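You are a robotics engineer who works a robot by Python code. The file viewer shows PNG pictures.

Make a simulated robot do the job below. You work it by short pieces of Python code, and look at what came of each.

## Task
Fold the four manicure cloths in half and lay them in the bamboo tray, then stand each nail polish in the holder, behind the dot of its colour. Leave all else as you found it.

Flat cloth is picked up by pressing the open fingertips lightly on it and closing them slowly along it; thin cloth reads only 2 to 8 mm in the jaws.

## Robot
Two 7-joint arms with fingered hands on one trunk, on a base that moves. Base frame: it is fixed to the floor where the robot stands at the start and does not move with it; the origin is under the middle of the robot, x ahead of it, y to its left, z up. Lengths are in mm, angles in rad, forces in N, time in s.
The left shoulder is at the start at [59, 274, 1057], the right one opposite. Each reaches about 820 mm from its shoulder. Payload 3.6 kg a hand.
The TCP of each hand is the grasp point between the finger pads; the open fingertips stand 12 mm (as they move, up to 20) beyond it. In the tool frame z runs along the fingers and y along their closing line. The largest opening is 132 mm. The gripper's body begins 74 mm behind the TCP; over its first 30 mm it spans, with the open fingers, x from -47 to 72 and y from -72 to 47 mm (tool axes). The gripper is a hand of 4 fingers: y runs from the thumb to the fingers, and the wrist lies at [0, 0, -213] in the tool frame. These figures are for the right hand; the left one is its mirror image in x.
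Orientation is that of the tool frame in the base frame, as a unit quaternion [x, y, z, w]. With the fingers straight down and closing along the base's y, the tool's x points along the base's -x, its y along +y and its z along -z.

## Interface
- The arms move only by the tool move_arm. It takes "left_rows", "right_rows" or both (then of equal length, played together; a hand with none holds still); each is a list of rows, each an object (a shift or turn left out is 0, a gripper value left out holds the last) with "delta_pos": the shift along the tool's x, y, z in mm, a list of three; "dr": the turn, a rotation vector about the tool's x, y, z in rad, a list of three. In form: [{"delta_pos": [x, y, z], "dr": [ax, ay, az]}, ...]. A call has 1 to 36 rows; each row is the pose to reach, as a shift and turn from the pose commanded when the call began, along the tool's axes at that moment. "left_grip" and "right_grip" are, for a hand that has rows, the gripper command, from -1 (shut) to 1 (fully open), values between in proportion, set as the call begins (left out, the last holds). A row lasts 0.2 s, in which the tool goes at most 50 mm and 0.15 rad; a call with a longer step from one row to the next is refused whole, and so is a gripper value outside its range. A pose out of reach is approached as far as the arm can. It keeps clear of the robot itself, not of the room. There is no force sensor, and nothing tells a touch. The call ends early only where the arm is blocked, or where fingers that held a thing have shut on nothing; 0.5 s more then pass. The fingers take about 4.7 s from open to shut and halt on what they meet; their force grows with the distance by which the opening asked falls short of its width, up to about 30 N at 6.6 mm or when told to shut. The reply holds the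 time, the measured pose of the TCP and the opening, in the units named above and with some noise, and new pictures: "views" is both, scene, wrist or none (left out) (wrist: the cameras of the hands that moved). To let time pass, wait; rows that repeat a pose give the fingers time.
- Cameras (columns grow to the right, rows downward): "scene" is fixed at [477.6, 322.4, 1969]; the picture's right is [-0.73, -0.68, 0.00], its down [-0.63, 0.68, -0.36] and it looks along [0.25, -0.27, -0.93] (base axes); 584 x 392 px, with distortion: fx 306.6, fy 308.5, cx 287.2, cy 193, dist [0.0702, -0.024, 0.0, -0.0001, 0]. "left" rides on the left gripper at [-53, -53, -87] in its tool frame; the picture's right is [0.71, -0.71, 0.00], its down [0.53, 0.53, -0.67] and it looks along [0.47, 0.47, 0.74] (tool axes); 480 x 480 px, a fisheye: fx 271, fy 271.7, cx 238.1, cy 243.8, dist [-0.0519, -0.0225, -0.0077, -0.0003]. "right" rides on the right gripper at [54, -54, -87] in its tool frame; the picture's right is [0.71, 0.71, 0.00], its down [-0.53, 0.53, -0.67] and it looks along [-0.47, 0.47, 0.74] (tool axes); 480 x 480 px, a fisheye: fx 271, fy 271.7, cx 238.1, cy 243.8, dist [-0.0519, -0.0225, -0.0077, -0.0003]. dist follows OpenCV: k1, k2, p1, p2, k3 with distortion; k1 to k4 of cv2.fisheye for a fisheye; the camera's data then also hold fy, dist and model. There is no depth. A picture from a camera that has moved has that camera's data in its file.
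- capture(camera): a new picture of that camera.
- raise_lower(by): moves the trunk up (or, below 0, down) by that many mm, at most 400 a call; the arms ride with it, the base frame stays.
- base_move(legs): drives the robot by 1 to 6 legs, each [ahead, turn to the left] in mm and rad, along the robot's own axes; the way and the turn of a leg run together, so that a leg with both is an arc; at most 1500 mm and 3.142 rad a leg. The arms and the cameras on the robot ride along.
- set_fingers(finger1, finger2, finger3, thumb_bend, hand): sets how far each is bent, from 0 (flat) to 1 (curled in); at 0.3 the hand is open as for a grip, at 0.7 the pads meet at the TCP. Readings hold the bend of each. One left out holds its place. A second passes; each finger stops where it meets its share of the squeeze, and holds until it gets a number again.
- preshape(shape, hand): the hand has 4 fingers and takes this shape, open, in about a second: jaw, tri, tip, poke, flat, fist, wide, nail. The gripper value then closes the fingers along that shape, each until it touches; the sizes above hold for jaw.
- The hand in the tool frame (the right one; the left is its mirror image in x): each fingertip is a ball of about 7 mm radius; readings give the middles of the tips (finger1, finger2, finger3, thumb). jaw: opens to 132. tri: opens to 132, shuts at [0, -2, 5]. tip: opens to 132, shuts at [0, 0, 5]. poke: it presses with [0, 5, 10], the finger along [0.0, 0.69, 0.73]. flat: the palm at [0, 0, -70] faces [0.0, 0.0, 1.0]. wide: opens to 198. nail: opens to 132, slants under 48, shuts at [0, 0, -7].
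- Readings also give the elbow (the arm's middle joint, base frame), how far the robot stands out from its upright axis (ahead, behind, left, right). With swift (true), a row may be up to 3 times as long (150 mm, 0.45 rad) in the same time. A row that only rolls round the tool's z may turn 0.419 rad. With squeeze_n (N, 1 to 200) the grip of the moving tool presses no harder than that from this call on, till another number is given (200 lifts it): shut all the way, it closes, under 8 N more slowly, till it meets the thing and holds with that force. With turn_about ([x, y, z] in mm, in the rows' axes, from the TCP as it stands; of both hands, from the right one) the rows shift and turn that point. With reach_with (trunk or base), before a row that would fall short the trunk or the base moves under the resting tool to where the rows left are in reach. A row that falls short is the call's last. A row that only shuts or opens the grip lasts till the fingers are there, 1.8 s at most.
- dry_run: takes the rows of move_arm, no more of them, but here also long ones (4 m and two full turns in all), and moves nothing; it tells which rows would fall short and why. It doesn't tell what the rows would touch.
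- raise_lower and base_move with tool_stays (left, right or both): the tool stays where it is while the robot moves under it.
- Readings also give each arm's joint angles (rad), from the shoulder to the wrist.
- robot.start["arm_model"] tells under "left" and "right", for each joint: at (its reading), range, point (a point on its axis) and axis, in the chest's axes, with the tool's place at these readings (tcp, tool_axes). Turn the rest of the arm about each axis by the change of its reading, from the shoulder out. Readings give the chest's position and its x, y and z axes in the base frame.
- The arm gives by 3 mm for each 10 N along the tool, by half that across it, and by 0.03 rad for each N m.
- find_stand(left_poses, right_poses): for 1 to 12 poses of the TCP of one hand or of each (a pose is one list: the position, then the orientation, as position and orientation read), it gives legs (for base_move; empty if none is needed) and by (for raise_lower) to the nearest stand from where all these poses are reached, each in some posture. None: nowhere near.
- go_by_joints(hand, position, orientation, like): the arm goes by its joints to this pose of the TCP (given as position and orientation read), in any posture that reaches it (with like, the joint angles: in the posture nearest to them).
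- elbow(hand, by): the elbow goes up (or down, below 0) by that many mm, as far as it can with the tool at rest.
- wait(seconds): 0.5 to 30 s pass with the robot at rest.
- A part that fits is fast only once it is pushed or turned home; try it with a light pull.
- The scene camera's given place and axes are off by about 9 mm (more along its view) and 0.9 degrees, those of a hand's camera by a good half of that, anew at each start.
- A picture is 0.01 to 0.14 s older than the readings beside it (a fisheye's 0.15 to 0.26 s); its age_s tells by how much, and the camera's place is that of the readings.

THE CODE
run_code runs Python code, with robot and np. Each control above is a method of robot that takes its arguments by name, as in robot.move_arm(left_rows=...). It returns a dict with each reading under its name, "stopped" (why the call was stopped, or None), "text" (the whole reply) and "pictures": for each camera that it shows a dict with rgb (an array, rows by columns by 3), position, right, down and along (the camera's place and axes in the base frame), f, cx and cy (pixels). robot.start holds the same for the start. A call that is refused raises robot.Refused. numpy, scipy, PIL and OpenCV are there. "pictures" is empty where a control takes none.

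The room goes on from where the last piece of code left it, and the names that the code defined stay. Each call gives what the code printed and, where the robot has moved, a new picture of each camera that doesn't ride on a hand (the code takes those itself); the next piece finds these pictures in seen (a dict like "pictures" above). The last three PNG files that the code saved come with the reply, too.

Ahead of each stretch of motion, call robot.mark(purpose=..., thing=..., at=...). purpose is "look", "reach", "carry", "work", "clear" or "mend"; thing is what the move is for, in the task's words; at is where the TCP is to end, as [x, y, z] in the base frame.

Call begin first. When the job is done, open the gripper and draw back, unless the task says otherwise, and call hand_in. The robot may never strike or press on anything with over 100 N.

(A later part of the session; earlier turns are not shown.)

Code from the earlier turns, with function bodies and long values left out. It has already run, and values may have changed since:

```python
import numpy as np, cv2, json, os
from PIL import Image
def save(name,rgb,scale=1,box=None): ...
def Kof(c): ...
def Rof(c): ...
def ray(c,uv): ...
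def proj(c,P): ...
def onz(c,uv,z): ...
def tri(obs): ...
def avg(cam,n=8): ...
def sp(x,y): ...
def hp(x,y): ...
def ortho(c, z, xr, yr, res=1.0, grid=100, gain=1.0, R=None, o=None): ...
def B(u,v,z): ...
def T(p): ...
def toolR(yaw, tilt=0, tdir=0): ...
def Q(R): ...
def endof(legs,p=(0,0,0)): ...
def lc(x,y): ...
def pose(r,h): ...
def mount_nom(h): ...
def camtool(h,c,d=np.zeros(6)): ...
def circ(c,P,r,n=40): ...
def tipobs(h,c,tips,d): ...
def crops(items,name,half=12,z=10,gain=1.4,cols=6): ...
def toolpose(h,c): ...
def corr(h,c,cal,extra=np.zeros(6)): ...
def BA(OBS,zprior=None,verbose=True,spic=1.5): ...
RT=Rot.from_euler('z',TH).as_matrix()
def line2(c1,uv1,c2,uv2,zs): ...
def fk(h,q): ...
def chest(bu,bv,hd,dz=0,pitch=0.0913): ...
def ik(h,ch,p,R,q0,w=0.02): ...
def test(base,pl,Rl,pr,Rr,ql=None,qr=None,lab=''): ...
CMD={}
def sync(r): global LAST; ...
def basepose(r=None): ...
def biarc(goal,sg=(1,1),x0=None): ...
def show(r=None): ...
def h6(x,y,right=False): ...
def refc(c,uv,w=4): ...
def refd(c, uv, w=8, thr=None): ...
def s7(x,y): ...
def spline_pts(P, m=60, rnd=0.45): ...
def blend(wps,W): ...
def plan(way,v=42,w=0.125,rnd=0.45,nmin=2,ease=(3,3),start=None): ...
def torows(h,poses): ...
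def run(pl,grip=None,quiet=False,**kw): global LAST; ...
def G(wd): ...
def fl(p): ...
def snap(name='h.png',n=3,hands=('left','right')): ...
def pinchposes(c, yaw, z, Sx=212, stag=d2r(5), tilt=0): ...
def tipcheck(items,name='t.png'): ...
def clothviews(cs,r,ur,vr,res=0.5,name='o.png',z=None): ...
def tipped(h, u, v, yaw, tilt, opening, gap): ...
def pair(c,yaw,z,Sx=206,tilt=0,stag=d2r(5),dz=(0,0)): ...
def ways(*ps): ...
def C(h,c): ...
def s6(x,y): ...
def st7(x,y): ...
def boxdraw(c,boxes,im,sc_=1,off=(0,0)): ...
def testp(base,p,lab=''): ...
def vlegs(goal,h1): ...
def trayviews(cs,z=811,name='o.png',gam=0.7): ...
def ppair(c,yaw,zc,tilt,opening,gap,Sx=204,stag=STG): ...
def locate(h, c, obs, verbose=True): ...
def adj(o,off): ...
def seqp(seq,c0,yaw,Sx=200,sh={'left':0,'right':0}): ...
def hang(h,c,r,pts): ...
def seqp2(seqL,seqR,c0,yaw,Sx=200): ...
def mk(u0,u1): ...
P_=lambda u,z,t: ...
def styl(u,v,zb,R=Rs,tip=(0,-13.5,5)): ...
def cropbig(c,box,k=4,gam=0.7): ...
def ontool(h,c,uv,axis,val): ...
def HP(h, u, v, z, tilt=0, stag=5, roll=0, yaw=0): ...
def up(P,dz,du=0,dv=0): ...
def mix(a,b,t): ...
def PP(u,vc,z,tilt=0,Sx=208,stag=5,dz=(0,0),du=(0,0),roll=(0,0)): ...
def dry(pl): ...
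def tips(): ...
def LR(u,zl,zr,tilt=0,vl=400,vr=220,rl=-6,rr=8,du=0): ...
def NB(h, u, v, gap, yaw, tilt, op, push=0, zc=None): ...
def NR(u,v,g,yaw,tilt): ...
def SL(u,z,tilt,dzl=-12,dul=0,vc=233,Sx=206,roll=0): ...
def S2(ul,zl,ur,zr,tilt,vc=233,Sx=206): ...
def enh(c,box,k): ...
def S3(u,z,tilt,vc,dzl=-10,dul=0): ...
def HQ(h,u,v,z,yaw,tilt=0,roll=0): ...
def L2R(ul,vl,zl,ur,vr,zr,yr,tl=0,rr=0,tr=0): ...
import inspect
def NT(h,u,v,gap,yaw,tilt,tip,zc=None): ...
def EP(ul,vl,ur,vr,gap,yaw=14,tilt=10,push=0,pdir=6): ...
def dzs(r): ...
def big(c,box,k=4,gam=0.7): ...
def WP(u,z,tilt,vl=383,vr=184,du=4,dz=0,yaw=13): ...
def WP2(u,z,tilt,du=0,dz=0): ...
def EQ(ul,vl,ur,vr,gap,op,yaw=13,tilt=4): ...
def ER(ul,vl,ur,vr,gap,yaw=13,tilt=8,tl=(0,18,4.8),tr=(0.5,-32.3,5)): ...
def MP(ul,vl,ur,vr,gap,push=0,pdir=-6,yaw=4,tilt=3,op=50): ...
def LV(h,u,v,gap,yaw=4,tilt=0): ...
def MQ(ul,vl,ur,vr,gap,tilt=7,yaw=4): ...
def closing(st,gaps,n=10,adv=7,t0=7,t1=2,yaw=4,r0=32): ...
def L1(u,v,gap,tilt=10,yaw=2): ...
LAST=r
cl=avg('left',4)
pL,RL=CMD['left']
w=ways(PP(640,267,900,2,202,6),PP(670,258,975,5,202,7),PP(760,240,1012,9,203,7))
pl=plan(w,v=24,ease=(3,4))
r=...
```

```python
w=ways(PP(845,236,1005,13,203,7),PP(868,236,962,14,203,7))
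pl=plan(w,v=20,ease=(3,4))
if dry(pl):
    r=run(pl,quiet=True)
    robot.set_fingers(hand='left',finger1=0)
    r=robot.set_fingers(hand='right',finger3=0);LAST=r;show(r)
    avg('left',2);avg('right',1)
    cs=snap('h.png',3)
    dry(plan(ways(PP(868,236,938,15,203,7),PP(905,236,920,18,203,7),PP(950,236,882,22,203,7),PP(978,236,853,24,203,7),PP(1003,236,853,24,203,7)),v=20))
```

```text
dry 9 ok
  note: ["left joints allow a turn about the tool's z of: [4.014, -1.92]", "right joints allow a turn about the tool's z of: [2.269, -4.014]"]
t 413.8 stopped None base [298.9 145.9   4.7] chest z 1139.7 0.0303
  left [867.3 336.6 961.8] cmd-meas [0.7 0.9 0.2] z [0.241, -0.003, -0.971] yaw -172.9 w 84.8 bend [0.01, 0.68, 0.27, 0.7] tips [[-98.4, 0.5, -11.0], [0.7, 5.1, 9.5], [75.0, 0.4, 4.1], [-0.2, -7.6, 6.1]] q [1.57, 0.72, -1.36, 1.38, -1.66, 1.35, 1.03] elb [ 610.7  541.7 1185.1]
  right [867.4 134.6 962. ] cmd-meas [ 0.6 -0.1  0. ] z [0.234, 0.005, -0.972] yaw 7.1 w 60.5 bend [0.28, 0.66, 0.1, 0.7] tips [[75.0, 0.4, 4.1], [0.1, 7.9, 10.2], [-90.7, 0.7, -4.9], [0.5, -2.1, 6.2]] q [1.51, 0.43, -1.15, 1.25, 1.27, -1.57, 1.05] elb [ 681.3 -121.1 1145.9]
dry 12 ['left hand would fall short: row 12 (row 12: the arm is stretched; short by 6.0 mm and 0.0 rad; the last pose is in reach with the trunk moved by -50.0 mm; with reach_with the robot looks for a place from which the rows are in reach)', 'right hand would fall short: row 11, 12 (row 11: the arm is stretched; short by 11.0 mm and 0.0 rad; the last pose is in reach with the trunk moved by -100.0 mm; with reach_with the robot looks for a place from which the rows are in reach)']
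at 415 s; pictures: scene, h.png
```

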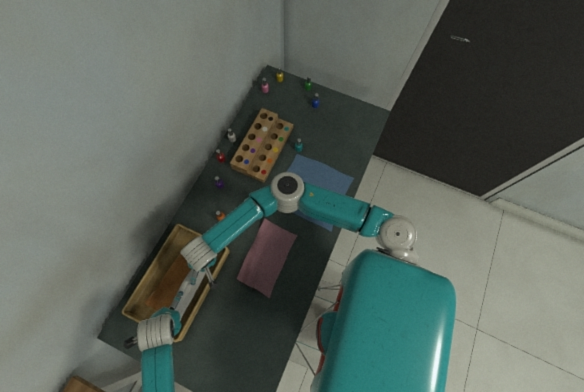

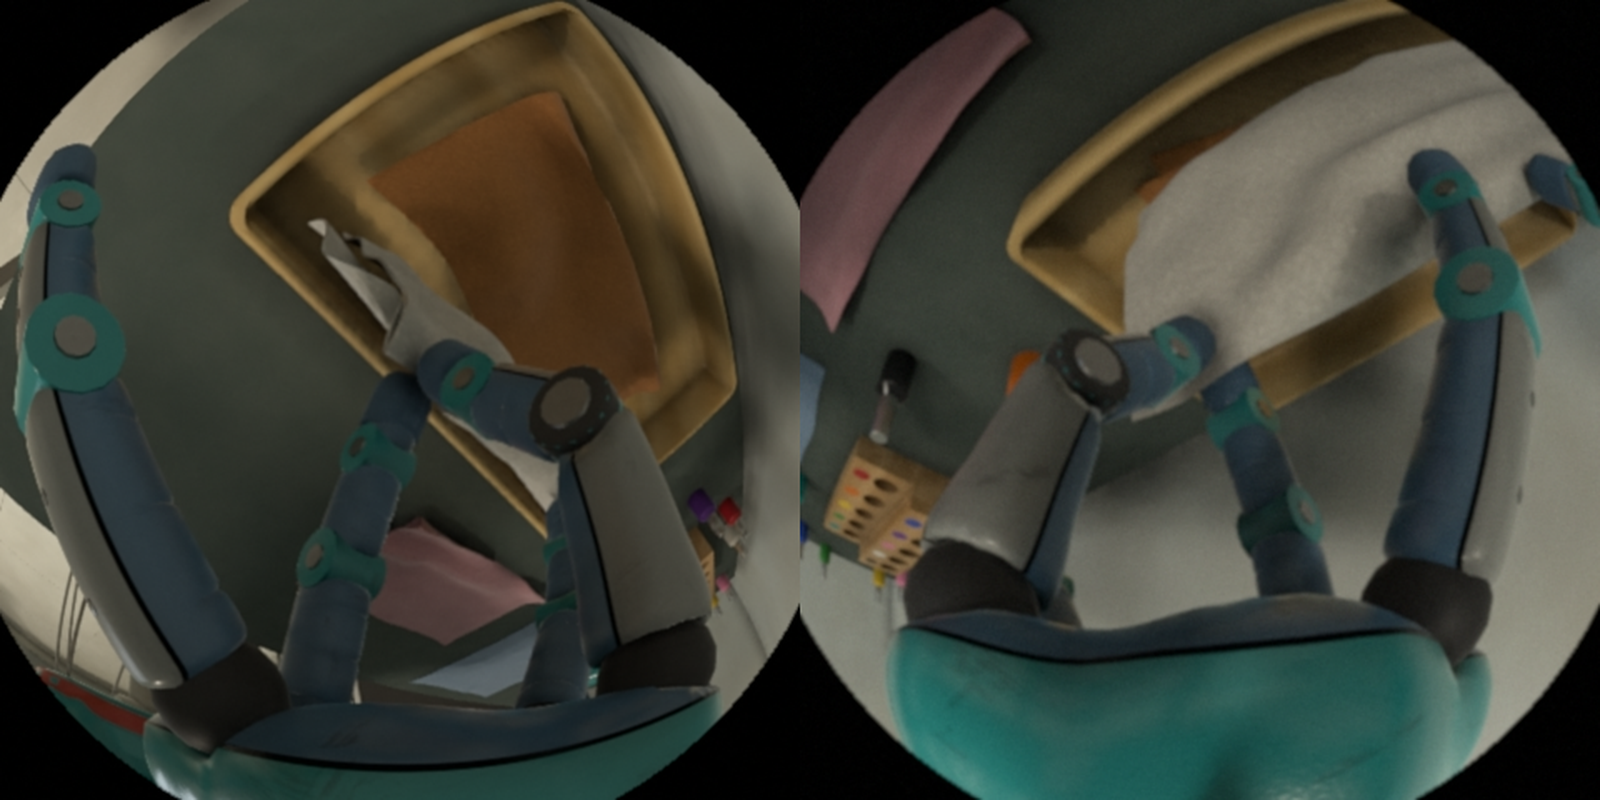

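```python
w=ways(PP(869,236,941,15,203,7),PP(905,236,921,19,203,7),PP(950,236,882,24,203,7),PP(980,236,852,27,203,7))
pl=plan(w,v=13,ease=(2,3),rnd=0.4)
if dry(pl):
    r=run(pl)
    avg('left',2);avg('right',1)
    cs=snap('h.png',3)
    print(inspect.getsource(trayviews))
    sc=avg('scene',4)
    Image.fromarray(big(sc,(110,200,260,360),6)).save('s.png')
```

```text
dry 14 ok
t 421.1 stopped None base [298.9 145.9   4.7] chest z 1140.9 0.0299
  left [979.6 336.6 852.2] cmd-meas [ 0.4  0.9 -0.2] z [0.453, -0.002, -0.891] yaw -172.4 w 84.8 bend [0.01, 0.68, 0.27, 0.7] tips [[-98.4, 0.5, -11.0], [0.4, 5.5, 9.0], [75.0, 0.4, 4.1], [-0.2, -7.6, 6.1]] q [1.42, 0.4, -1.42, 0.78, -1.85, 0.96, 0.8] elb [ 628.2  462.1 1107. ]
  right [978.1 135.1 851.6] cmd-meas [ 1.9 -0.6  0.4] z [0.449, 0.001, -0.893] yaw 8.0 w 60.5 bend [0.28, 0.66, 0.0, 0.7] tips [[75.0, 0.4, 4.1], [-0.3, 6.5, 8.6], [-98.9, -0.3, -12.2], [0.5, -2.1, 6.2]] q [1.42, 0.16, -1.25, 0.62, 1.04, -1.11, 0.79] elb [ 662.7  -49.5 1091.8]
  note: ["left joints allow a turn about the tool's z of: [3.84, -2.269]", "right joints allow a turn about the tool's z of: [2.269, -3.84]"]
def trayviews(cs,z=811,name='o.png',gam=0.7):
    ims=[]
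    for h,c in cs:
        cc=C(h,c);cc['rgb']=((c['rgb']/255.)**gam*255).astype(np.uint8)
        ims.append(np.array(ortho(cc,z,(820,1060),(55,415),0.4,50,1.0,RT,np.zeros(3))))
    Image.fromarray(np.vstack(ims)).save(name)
at 421 s; pictures: scene, h.png, s.png
```

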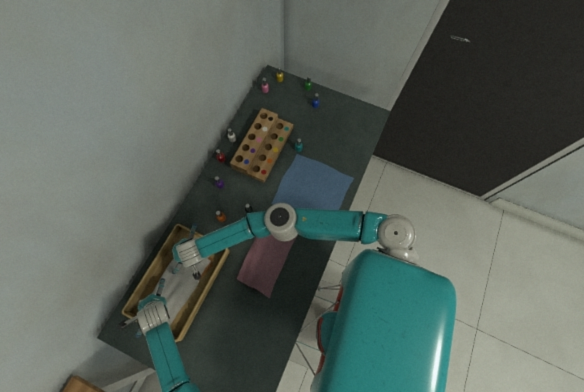

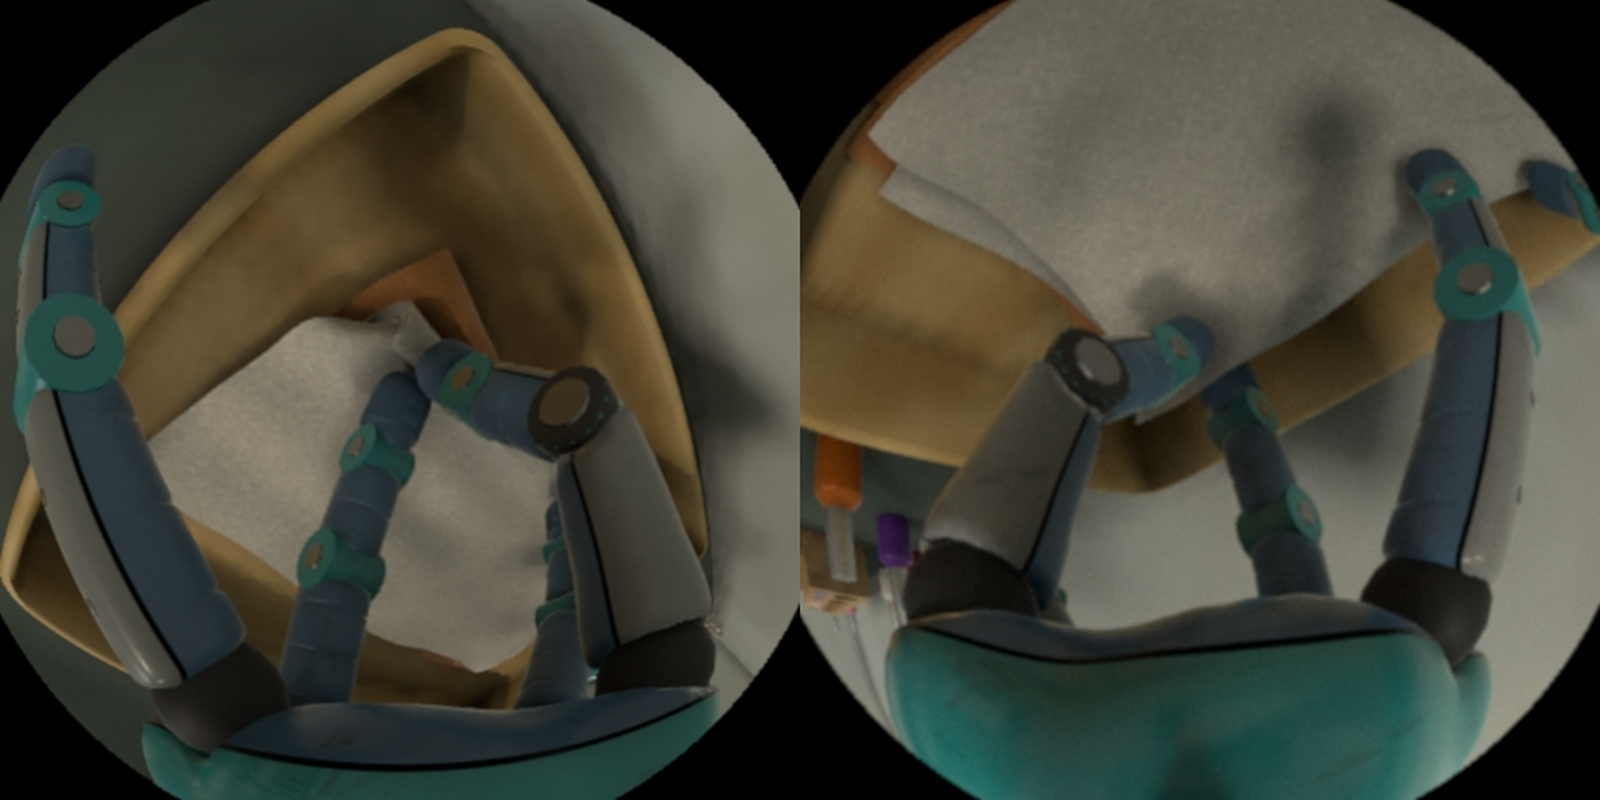

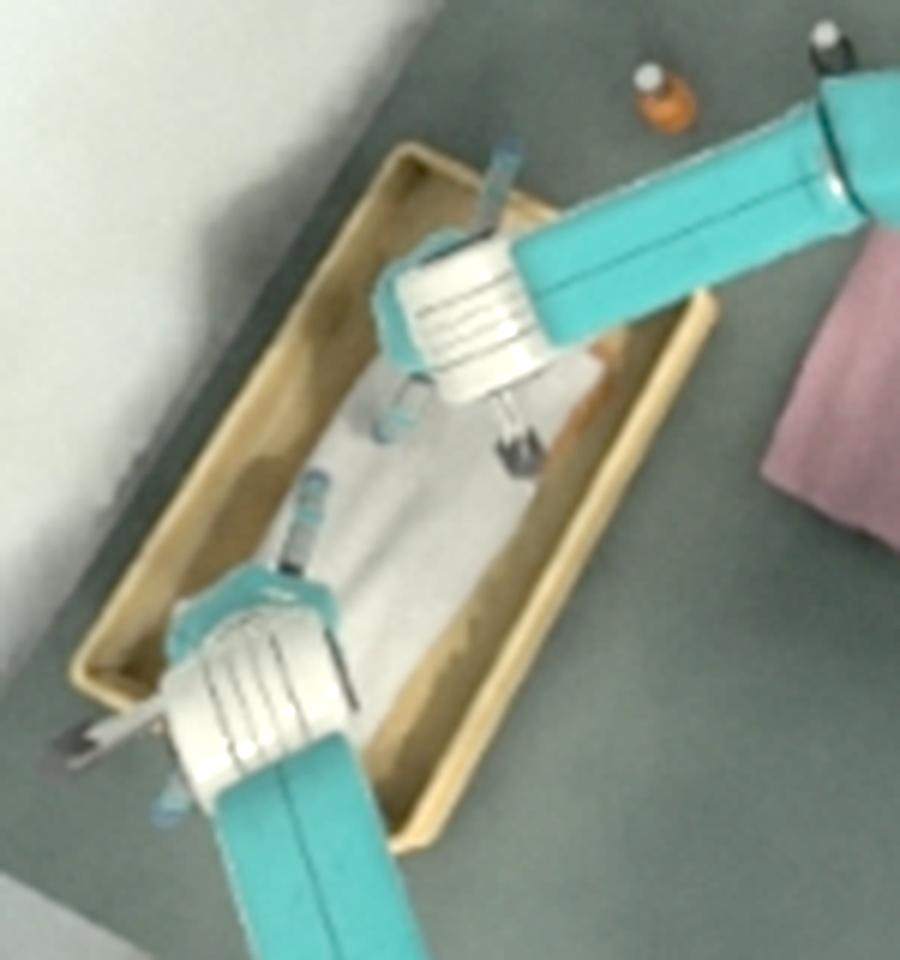

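```python
cr=C('right',cs[1])
print(T(onz(cr,h6(868,133,1),816)),T(onz(cr,h6(880,190,1),810)))
trayviews([('left',cs[0]),('right',cs[1])],813)
w=ways(PP(986,236,848,28,203,7),PP(998,236,846,30,203,7))
pl=plan(w,v=3.5,w=0.02,ease=(0,0));dry(pl)
```

```text
[[882.2 127.4 816. ]] [[896.  110.9 810. ]]
dry 6 ok
at 421 s; pictures: scene, o.png
```

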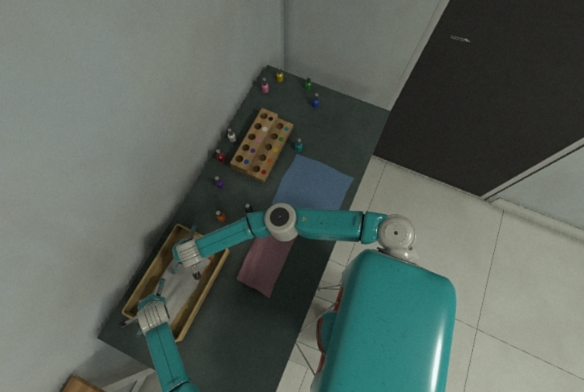

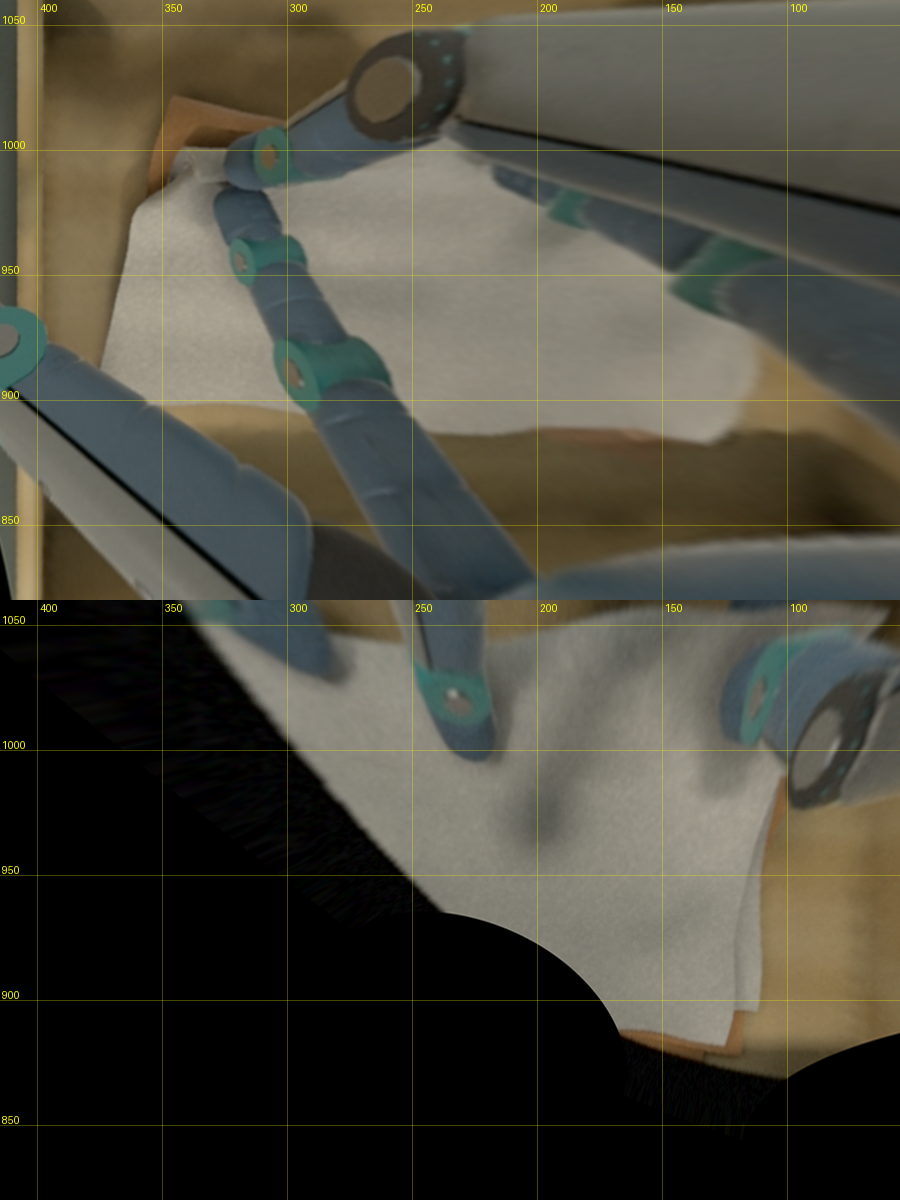

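```python
robot.mark(purpose='clear',thing='white manicure cloth',at=B(900,134,962).tolist())
w=ways(PP(988,236,848,28,203,7),PP(1001,236,847,31,203,7))
pl=plan(w,v=3.7,w=0.02,ease=(0,0))
if dry(pl):
    r=run(pl,grip=G(26),quiet=True);print(r['left_gripper_width'],r['right_gripper_width'])
    w=ways(PP(1000,236,885,31,203,7),PP(900,236,962,20,206,7))
    pl=plan(w,v=24,ease=(3,3))
    r=run(pl,grip=G(60))
    avg('left',2);avg('right',1)
    cs=snap('h.png',3)
    trayviews([('left',cs[0]),('right',cs[1])],815)
    sc=avg('scene',4)
    Image.fromarray(big(sc,(110,200,260,360),6)).save('s.png')
```

```text
dry 6 ok
  note: ["left joints allow a turn about the tool's z of: [3.665, -2.269]", "right joints allow a turn about the tool's z of: [2.269, -3.665]"]
27.2 26.6
t 425.4 stopped None base [298.9 145.9   4.7] chest z 1140.5 0.03
  left [899.7 338.7 961.7] cmd-meas [0.3 0.3 0.3] z [0.344, 0.0, -0.939] yaw -172.6 w 60.2 bend [0.06, 0.52, 0.11, 0.52] tips [[-96.5, -1.0, -9.3], [-0.3, 37.5, 4.8], [89.8, -0.2, -3.3], [-0.3, -35.8, 4.6]] q [1.56, 0.7, -1.37, 1.32, -1.75, 1.27, 1.02] elb [ 612.7  534.9 1180.9]
  right [899.2 133.3 962.1] cmd-meas [ 0.8 -0.3 -0.1] z [0.339, 0.001, -0.941] yaw 7.6 w 59.2 bend [0.07, 0.52, 0.05, 0.52] tips [[94.7, -0.4, -6.6], [-0.1, 36.1, 4.8], [-95.9, -0.1, -8.7], [-0.1, -36.9, 4.5]] q [1.52, 0.42, -1.18, 1.2, 1.19, -1.49, 1.03] elb [ 681.3 -118.2 1148.9]
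  note: ["left joints allow a turn about the tool's z of: [4.014, -1.92]", "right joints allow a turn about the tool's z of: [2.618, -4.014]"]
at 425 s; pictures: scene, h.png, o.png, s.png
```

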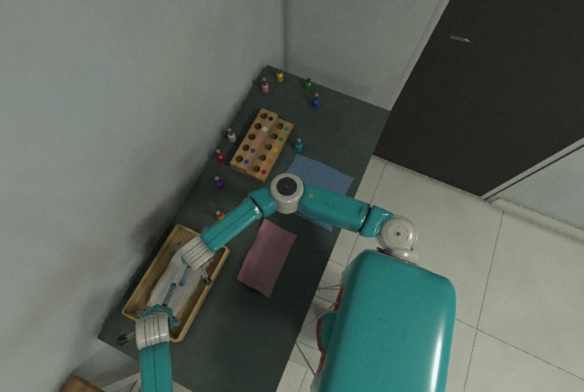

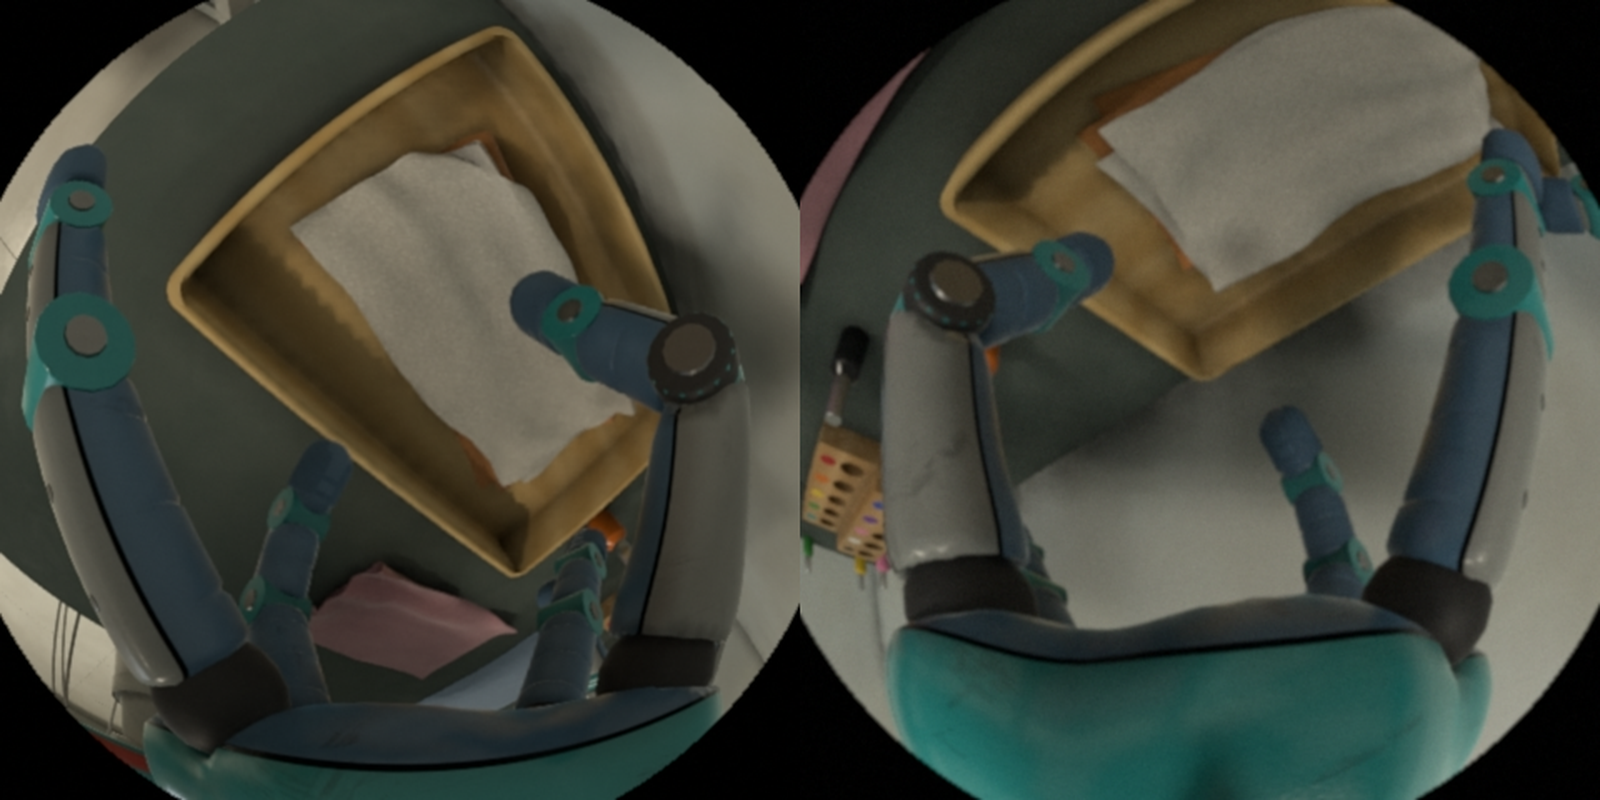

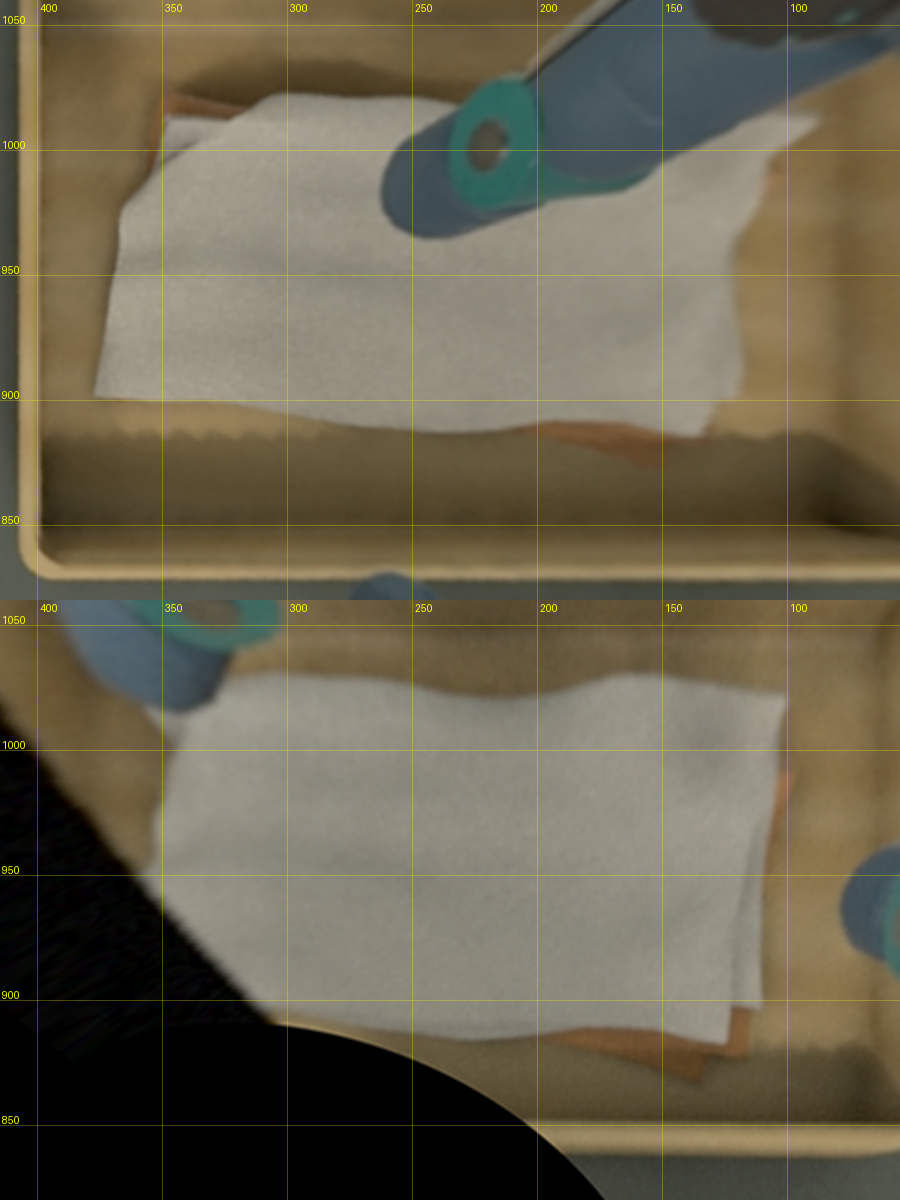

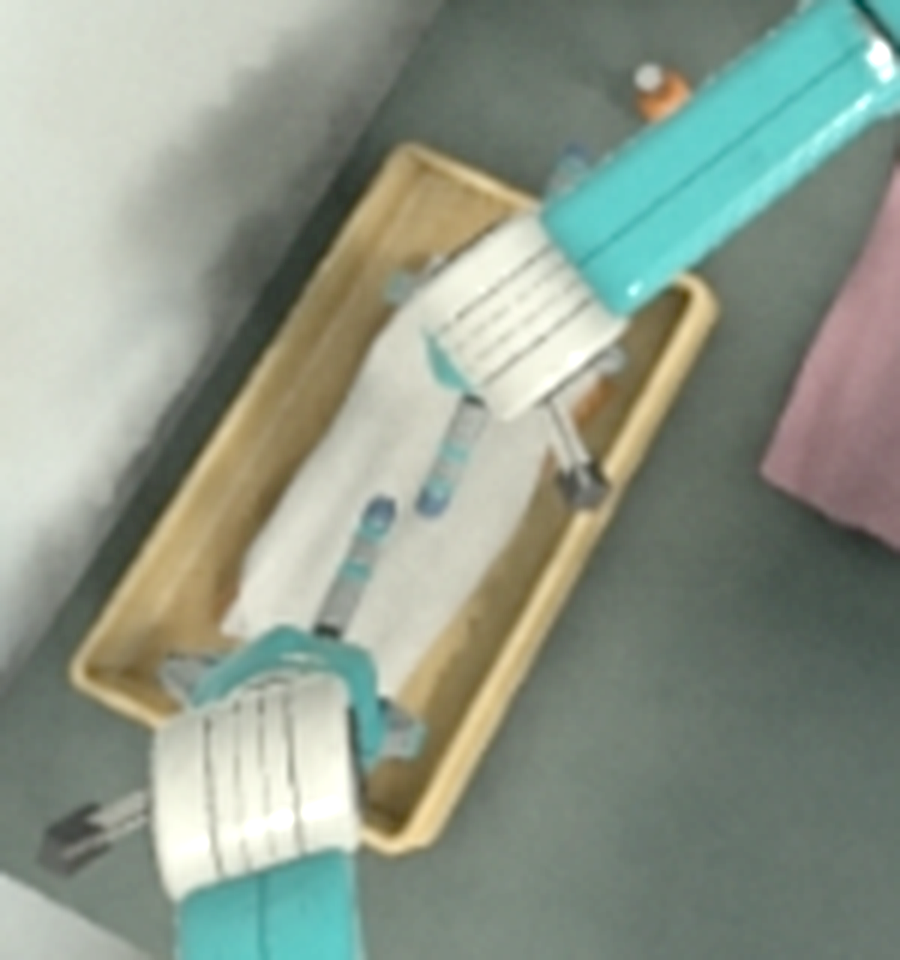

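```python
sc=avg('scene',10)
ortho(C('scene',sc),805,(560,880),(-200,200),0.4,50,2.2,RT,np.zeros(3)).save('s.png')
```

```text
at 425 s; pictures: s.png
```

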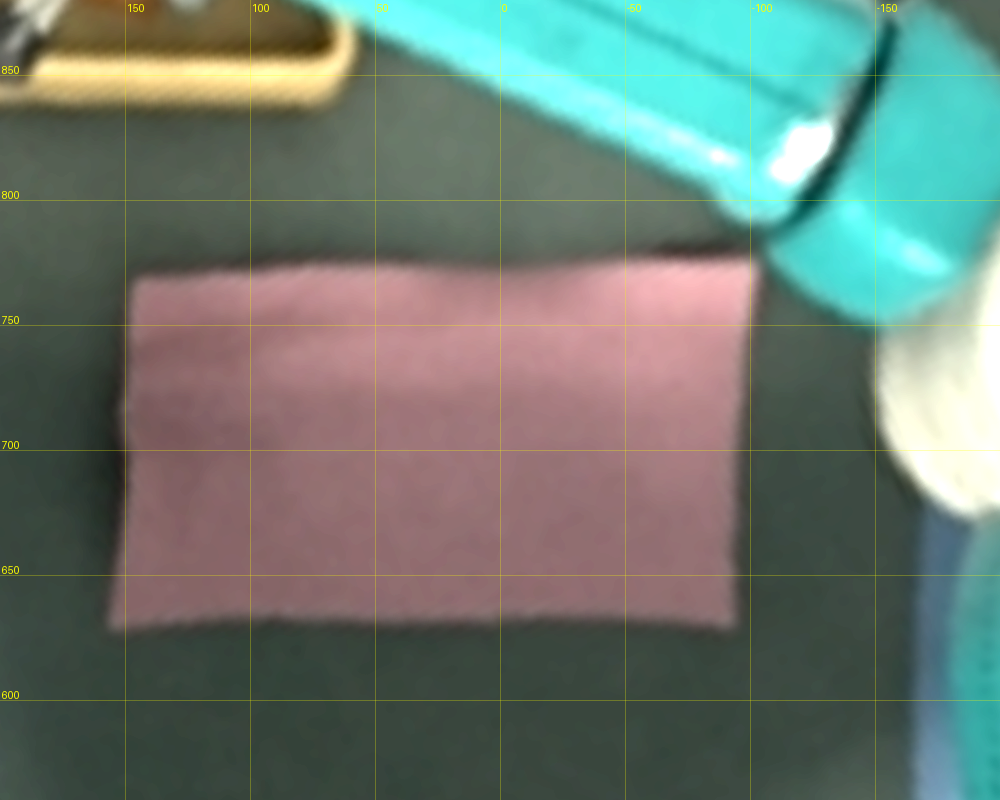

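```python
w=ways(PP(790,150,955,10,204,8),PP(690,35,880,4,203,8),PP(676,29,834,3,202,8,dz=(1.5,-1.5)))
pl=plan(w,v=36,ease=(3,4))
robot.mark(purpose='reach',thing='pink manicure cloth',at=B(676,-72,815).tolist())
if dry(pl):
    r=run(pl,grip=G(62),squeeze_n=200,quiet=True)
    robot.set_fingers(hand='left',thumb_bend=0.68,finger3=0.05)
    r=robot.set_fingers(hand='right',finger2=0.68);LAST=r;show(r)
    avg('left',2);avg('right',1)
    cs=snap('h.png',3)
    clothviews([('left',cs[0]),('right',cs[1])],LAST,(590,810),(-130,190),0.42,'o.png',z=804)
```

```text
dry 13 ok
  note: ["left joints allow a turn about the tool's z of: [4.712, -1.571]", "right joints allow a turn about the tool's z of: [1.92, -4.363]"]
t 430.6 stopped None base [298.9 145.9   4.7] chest z 1143.4 0.0289
  left [674.6 130.  835.9] cmd-meas [ 1.4 -0.  -0.4] z [0.054, 0.001, -0.999] yaw -172.4 w 82.6 bend [0.06, 0.51, 0.0, 0.68] tips [[-96.5, -1.0, -9.3], [-0.3, 37.5, 4.8], [97.2, -0.1, -10.6], [-0.1, -9.9, 5.0]] q [1.49, 0.24, -1.5, 1.59, -1.76, 1.36, 1.71] elb [ 631.9  409.6 1116.3]
  right [674.2 -71.6 833.3] cmd-meas [ 1.8 -0.4 -0.8] z [0.051, -0.001, -0.999] yaw 8.1 w 87.0 bend [0.07, 0.66, 0.05, 0.52] tips [[94.2, -0.4, -8.0], [0.1, 12.3, 6.1], [-95.9, -0.1, -8.7], [-0.1, -37.8, 4.7]] q [0.99, 1.1, -1.2, 2.21, 1.21, -1.45, 1.26] elb [ 584.6 -347.7 1090. ]
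at 431 s; pictures: scene, h.png, o.png
```

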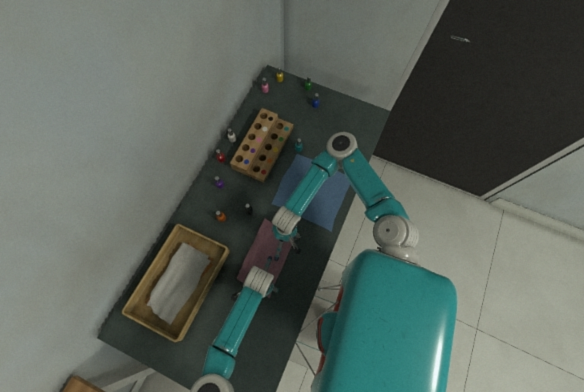

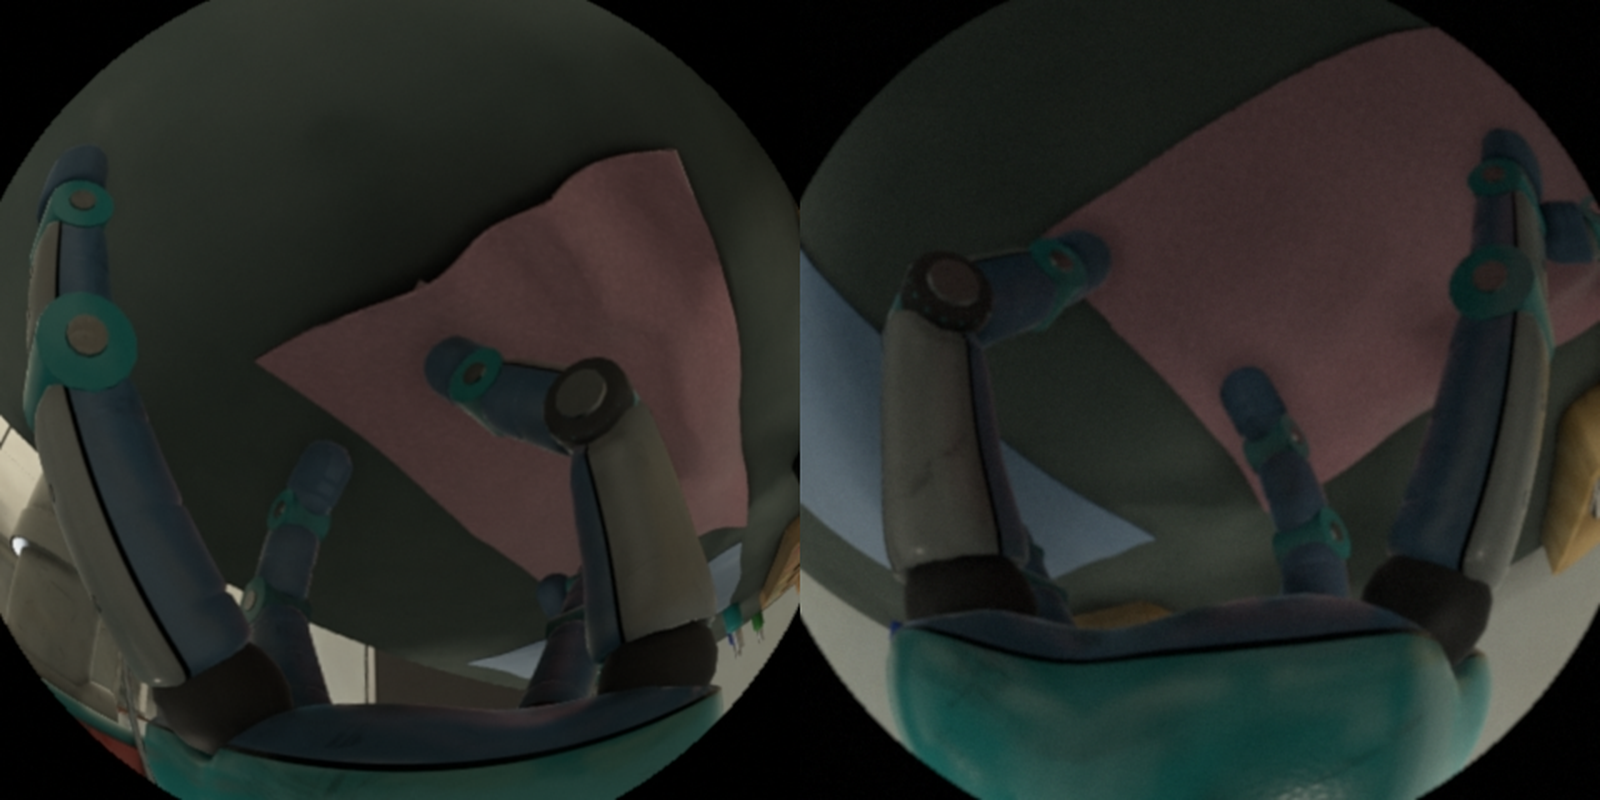

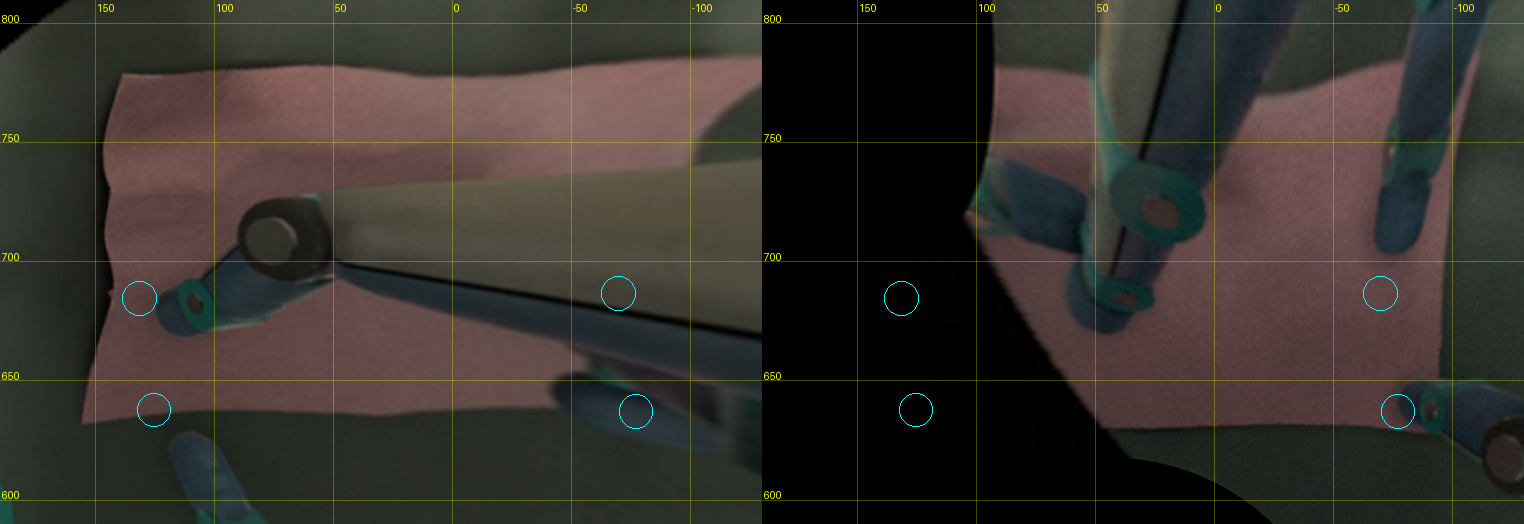

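```python
def AP(ul,vl,ur,vr,gap,tilt=(2,2),yaw=8,tl=(0,37.5,5),tr=(0,-37.5,5)):
    return {'left':NT('left',ul,vl,gap[0],yaw,tilt[0],tl),'right':NT('right',ur,vr,gap[1],yaw,tilt[1],tr)}
A0=(645,126,639,-76)
w=ways(AP(*A0,(6,6)),AP(*A0,(-1.8,-2.0)))
pl=plan(w,v=6,ease=(1,3))
r=run(pl);print(dzs(r))
```

```text
t 432.0 stopped None base [298.9 145.9   4.7] chest z 1143.4 0.0288
  left [680.5 131.2 817. ] cmd-meas [ 1.4 -0.1 -1.5] z [0.035, 0.006, -0.999] yaw -172.0 w 82.6 bend [0.06, 0.51, 0.0, 0.68] tips [[-96.5, -1.0, -9.3], [0.1, 38.4, 5.3], [99.0, -0.1, -12.2], [-0.1, -9.9, 5.0]] q [1.46, 0.22, -1.51, 1.53, -1.76, 1.34, 1.67] elb [ 630.2  407.2 1104.1]
  right [674.3 -70.6 813.7] cmd-meas [ 1.6 -0.2 -2. ] z [0.03, 0.002, -1.0] yaw 8.3 w 87.7 bend [0.06, 0.68, 0.05, 0.51] tips [[95.3, 0.7, -7.9], [-0.1, 10.3, 5.3], [-95.9, -0.1, -8.7], [-0.1, -37.8, 4.7]] q [0.96, 1.07, -1.22, 2.17, 1.18, -1.42, 1.24] elb [ 584.9 -343.6 1078.1]
  note: ["left joints allow a turn about the tool's z of: [4.538, -1.396]", "right joints allow a turn about the tool's z of: [2.094, -4.363]"]
{'left': 1.49, 'right': 1.99}
at 432 s; pictures: scene
```

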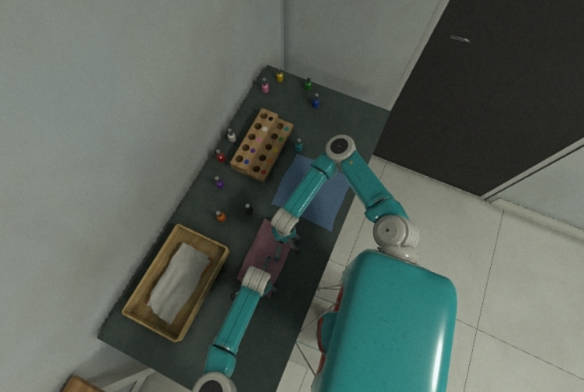

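```python
p=AP(*A0,(-2.5,-3.1),tilt=(3.2,3.5))
r=run({h:[p[h]] for h in p},quiet=True);print(dzs(r),r['left_position'][2],r['right_position'][2])
robot.set_fingers(hand='left',finger2=0.71)
r=robot.set_fingers(hand='right',thumb_bend=0.71)
r=robot.wait(seconds=0.6);LAST=r;show(r)
avg('left',2);avg('right',1)
cl=avg('left',4);cr=avg('right',4)
Image.fromarray(np.hstack([big(cl,(120,120,360,360),3),big(cr,(130,100,370,340),3)])).save('c.png')
```

```text
note: ["left joints allow a turn about the tool's z of: [4.712, -1.745]", "right joints allow a turn about the tool's z of: [2.094, -4.363]"]
{'left': 1.51, 'right': 2.42} 817.1 814.0
t 435.7 stopped None base [298.9 145.9   4.7] chest z 1143.4 0.0271
  left [674.9 129.9 821.5] cmd-meas [ 6.9  1.2 -5.9] z [0.036, 0.001, -0.999] yaw -172.6 w 82.9 bend [0.06, 0.55, 0.0, 0.68] tips [[-96.5, -1.0, -9.3], [-0.4, 29.2, 10.8], [99.0, -0.1, -12.2], [-0.1, -9.9, 5.0]] q [1.46, 0.23, -1.51, 1.55, -1.76, 1.34, 1.68] elb [ 630.   407.3 1106. ]
  right [673.  -70.6 813.6] cmd-meas [ 2.8 -0.2 -2. ] z [0.055, 0.013, -0.998] yaw 8.2 w 81.3 bend [0.06, 0.68, 0.05, 0.7] tips [[95.3, 0.7, -7.9], [-0.1, 10.3, 5.3], [-95.9, -0.1, -8.7], [-0.6, -6.6, 5.7]] q [0.95, 1.08, -1.22, 2.18, 1.16, -1.41, 1.25] elb [ 581.9 -346.8 1078.2]
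at 436 s; pictures: scene, c.png
```

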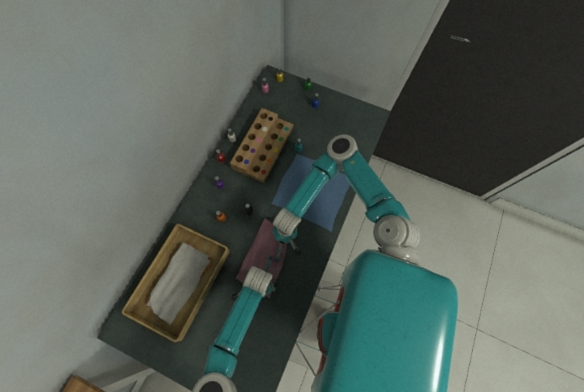

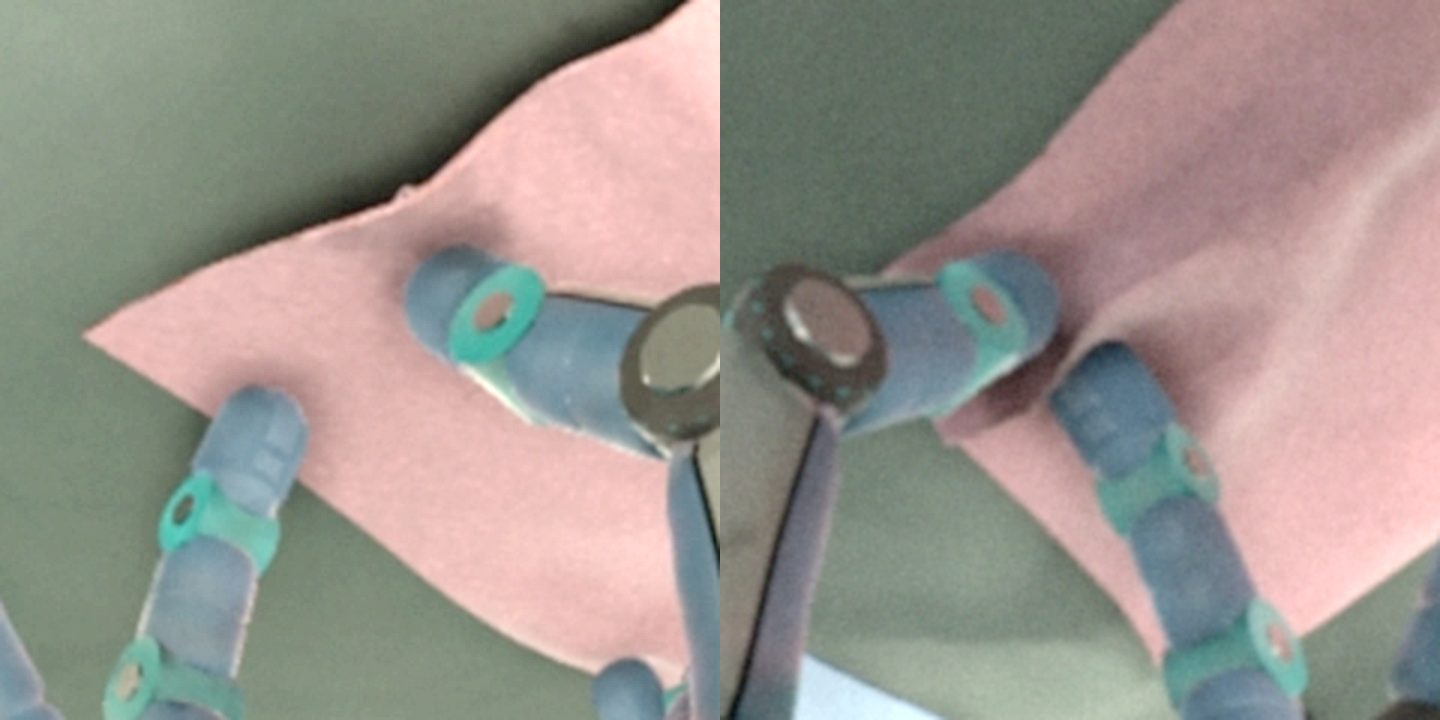

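```python
robot.mark(purpose='mend',thing='pink manicure cloth',at=B(655,129,815).tolist())
r=robot.set_fingers(hand='left',finger2=0.53)
pL,RL=CMD['left']
def L2(u,v,gap,tilt=2,yaw=8): return NT('left',u,v,gap,yaw,tilt,[0,10,5.3])
r=run(plan({'left':[(pL+B(-2,0,8),RL),L2(646,127,9,3)]},v=10,ease=(1,1)),quiet=True)
r=robot.set_fingers(hand='left',finger2=0.68,thumb_bend=0.52)
r=run(plan({'left':[L2(646,127,-2.3,1.5)]},v=5,ease=(0,3)));print(dzs(r))
avg('left',2)
cl=avg('left',4)
Image.fromarray(big(cl,(100,50,460,360),3)).save('c.png')
```

```text
note: ["left joints allow a turn about the tool's z of: [4.712, -1.222]"]
t 440.0 stopped None base [298.9 145.9   4.7] chest z 1143.2 0.0282
  left [654.  128.5 817. ] cmd-meas [ 1.7 -0.1 -2.7] z [0.032, -0.01, -0.999] yaw -172.0 w 89.0 bend [0.06, 0.68, 0.0, 0.51] tips [[-96.5, -1.0, -9.3], [0.5, 9.0, 5.3], [101.2, -0.2, -14.1], [0.2, -35.9, 5.8]] q [1.45, 0.23, -1.52, 1.62, -1.79, 1.33, 1.76] elb [ 628.9  410.5 1102. ]
  right [673.6 -70.8 813.3] cmd-meas [ 2.1 -0.  -1.7] z [0.054, 0.002, -0.999] yaw 8.3 w 76.2 bend [0.11, 0.68, 0.05, 0.7] tips [[89.8, 0.1, -3.6], [-0.1, 10.3, 5.3], [-95.9, -0.1, -8.7], [-0.6, -6.6, 5.7]] q [0.95, 1.08, -1.22, 2.18, 1.15, -1.42, 1.25] elb [ 583.1 -346.3 1077.9]
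  note: ["left joints allow a turn about the tool's z of: [4.712, -1.571]"]
{'left': 2.74, 'right': 1.72}
at 440 s; pictures: scene, c.png
```

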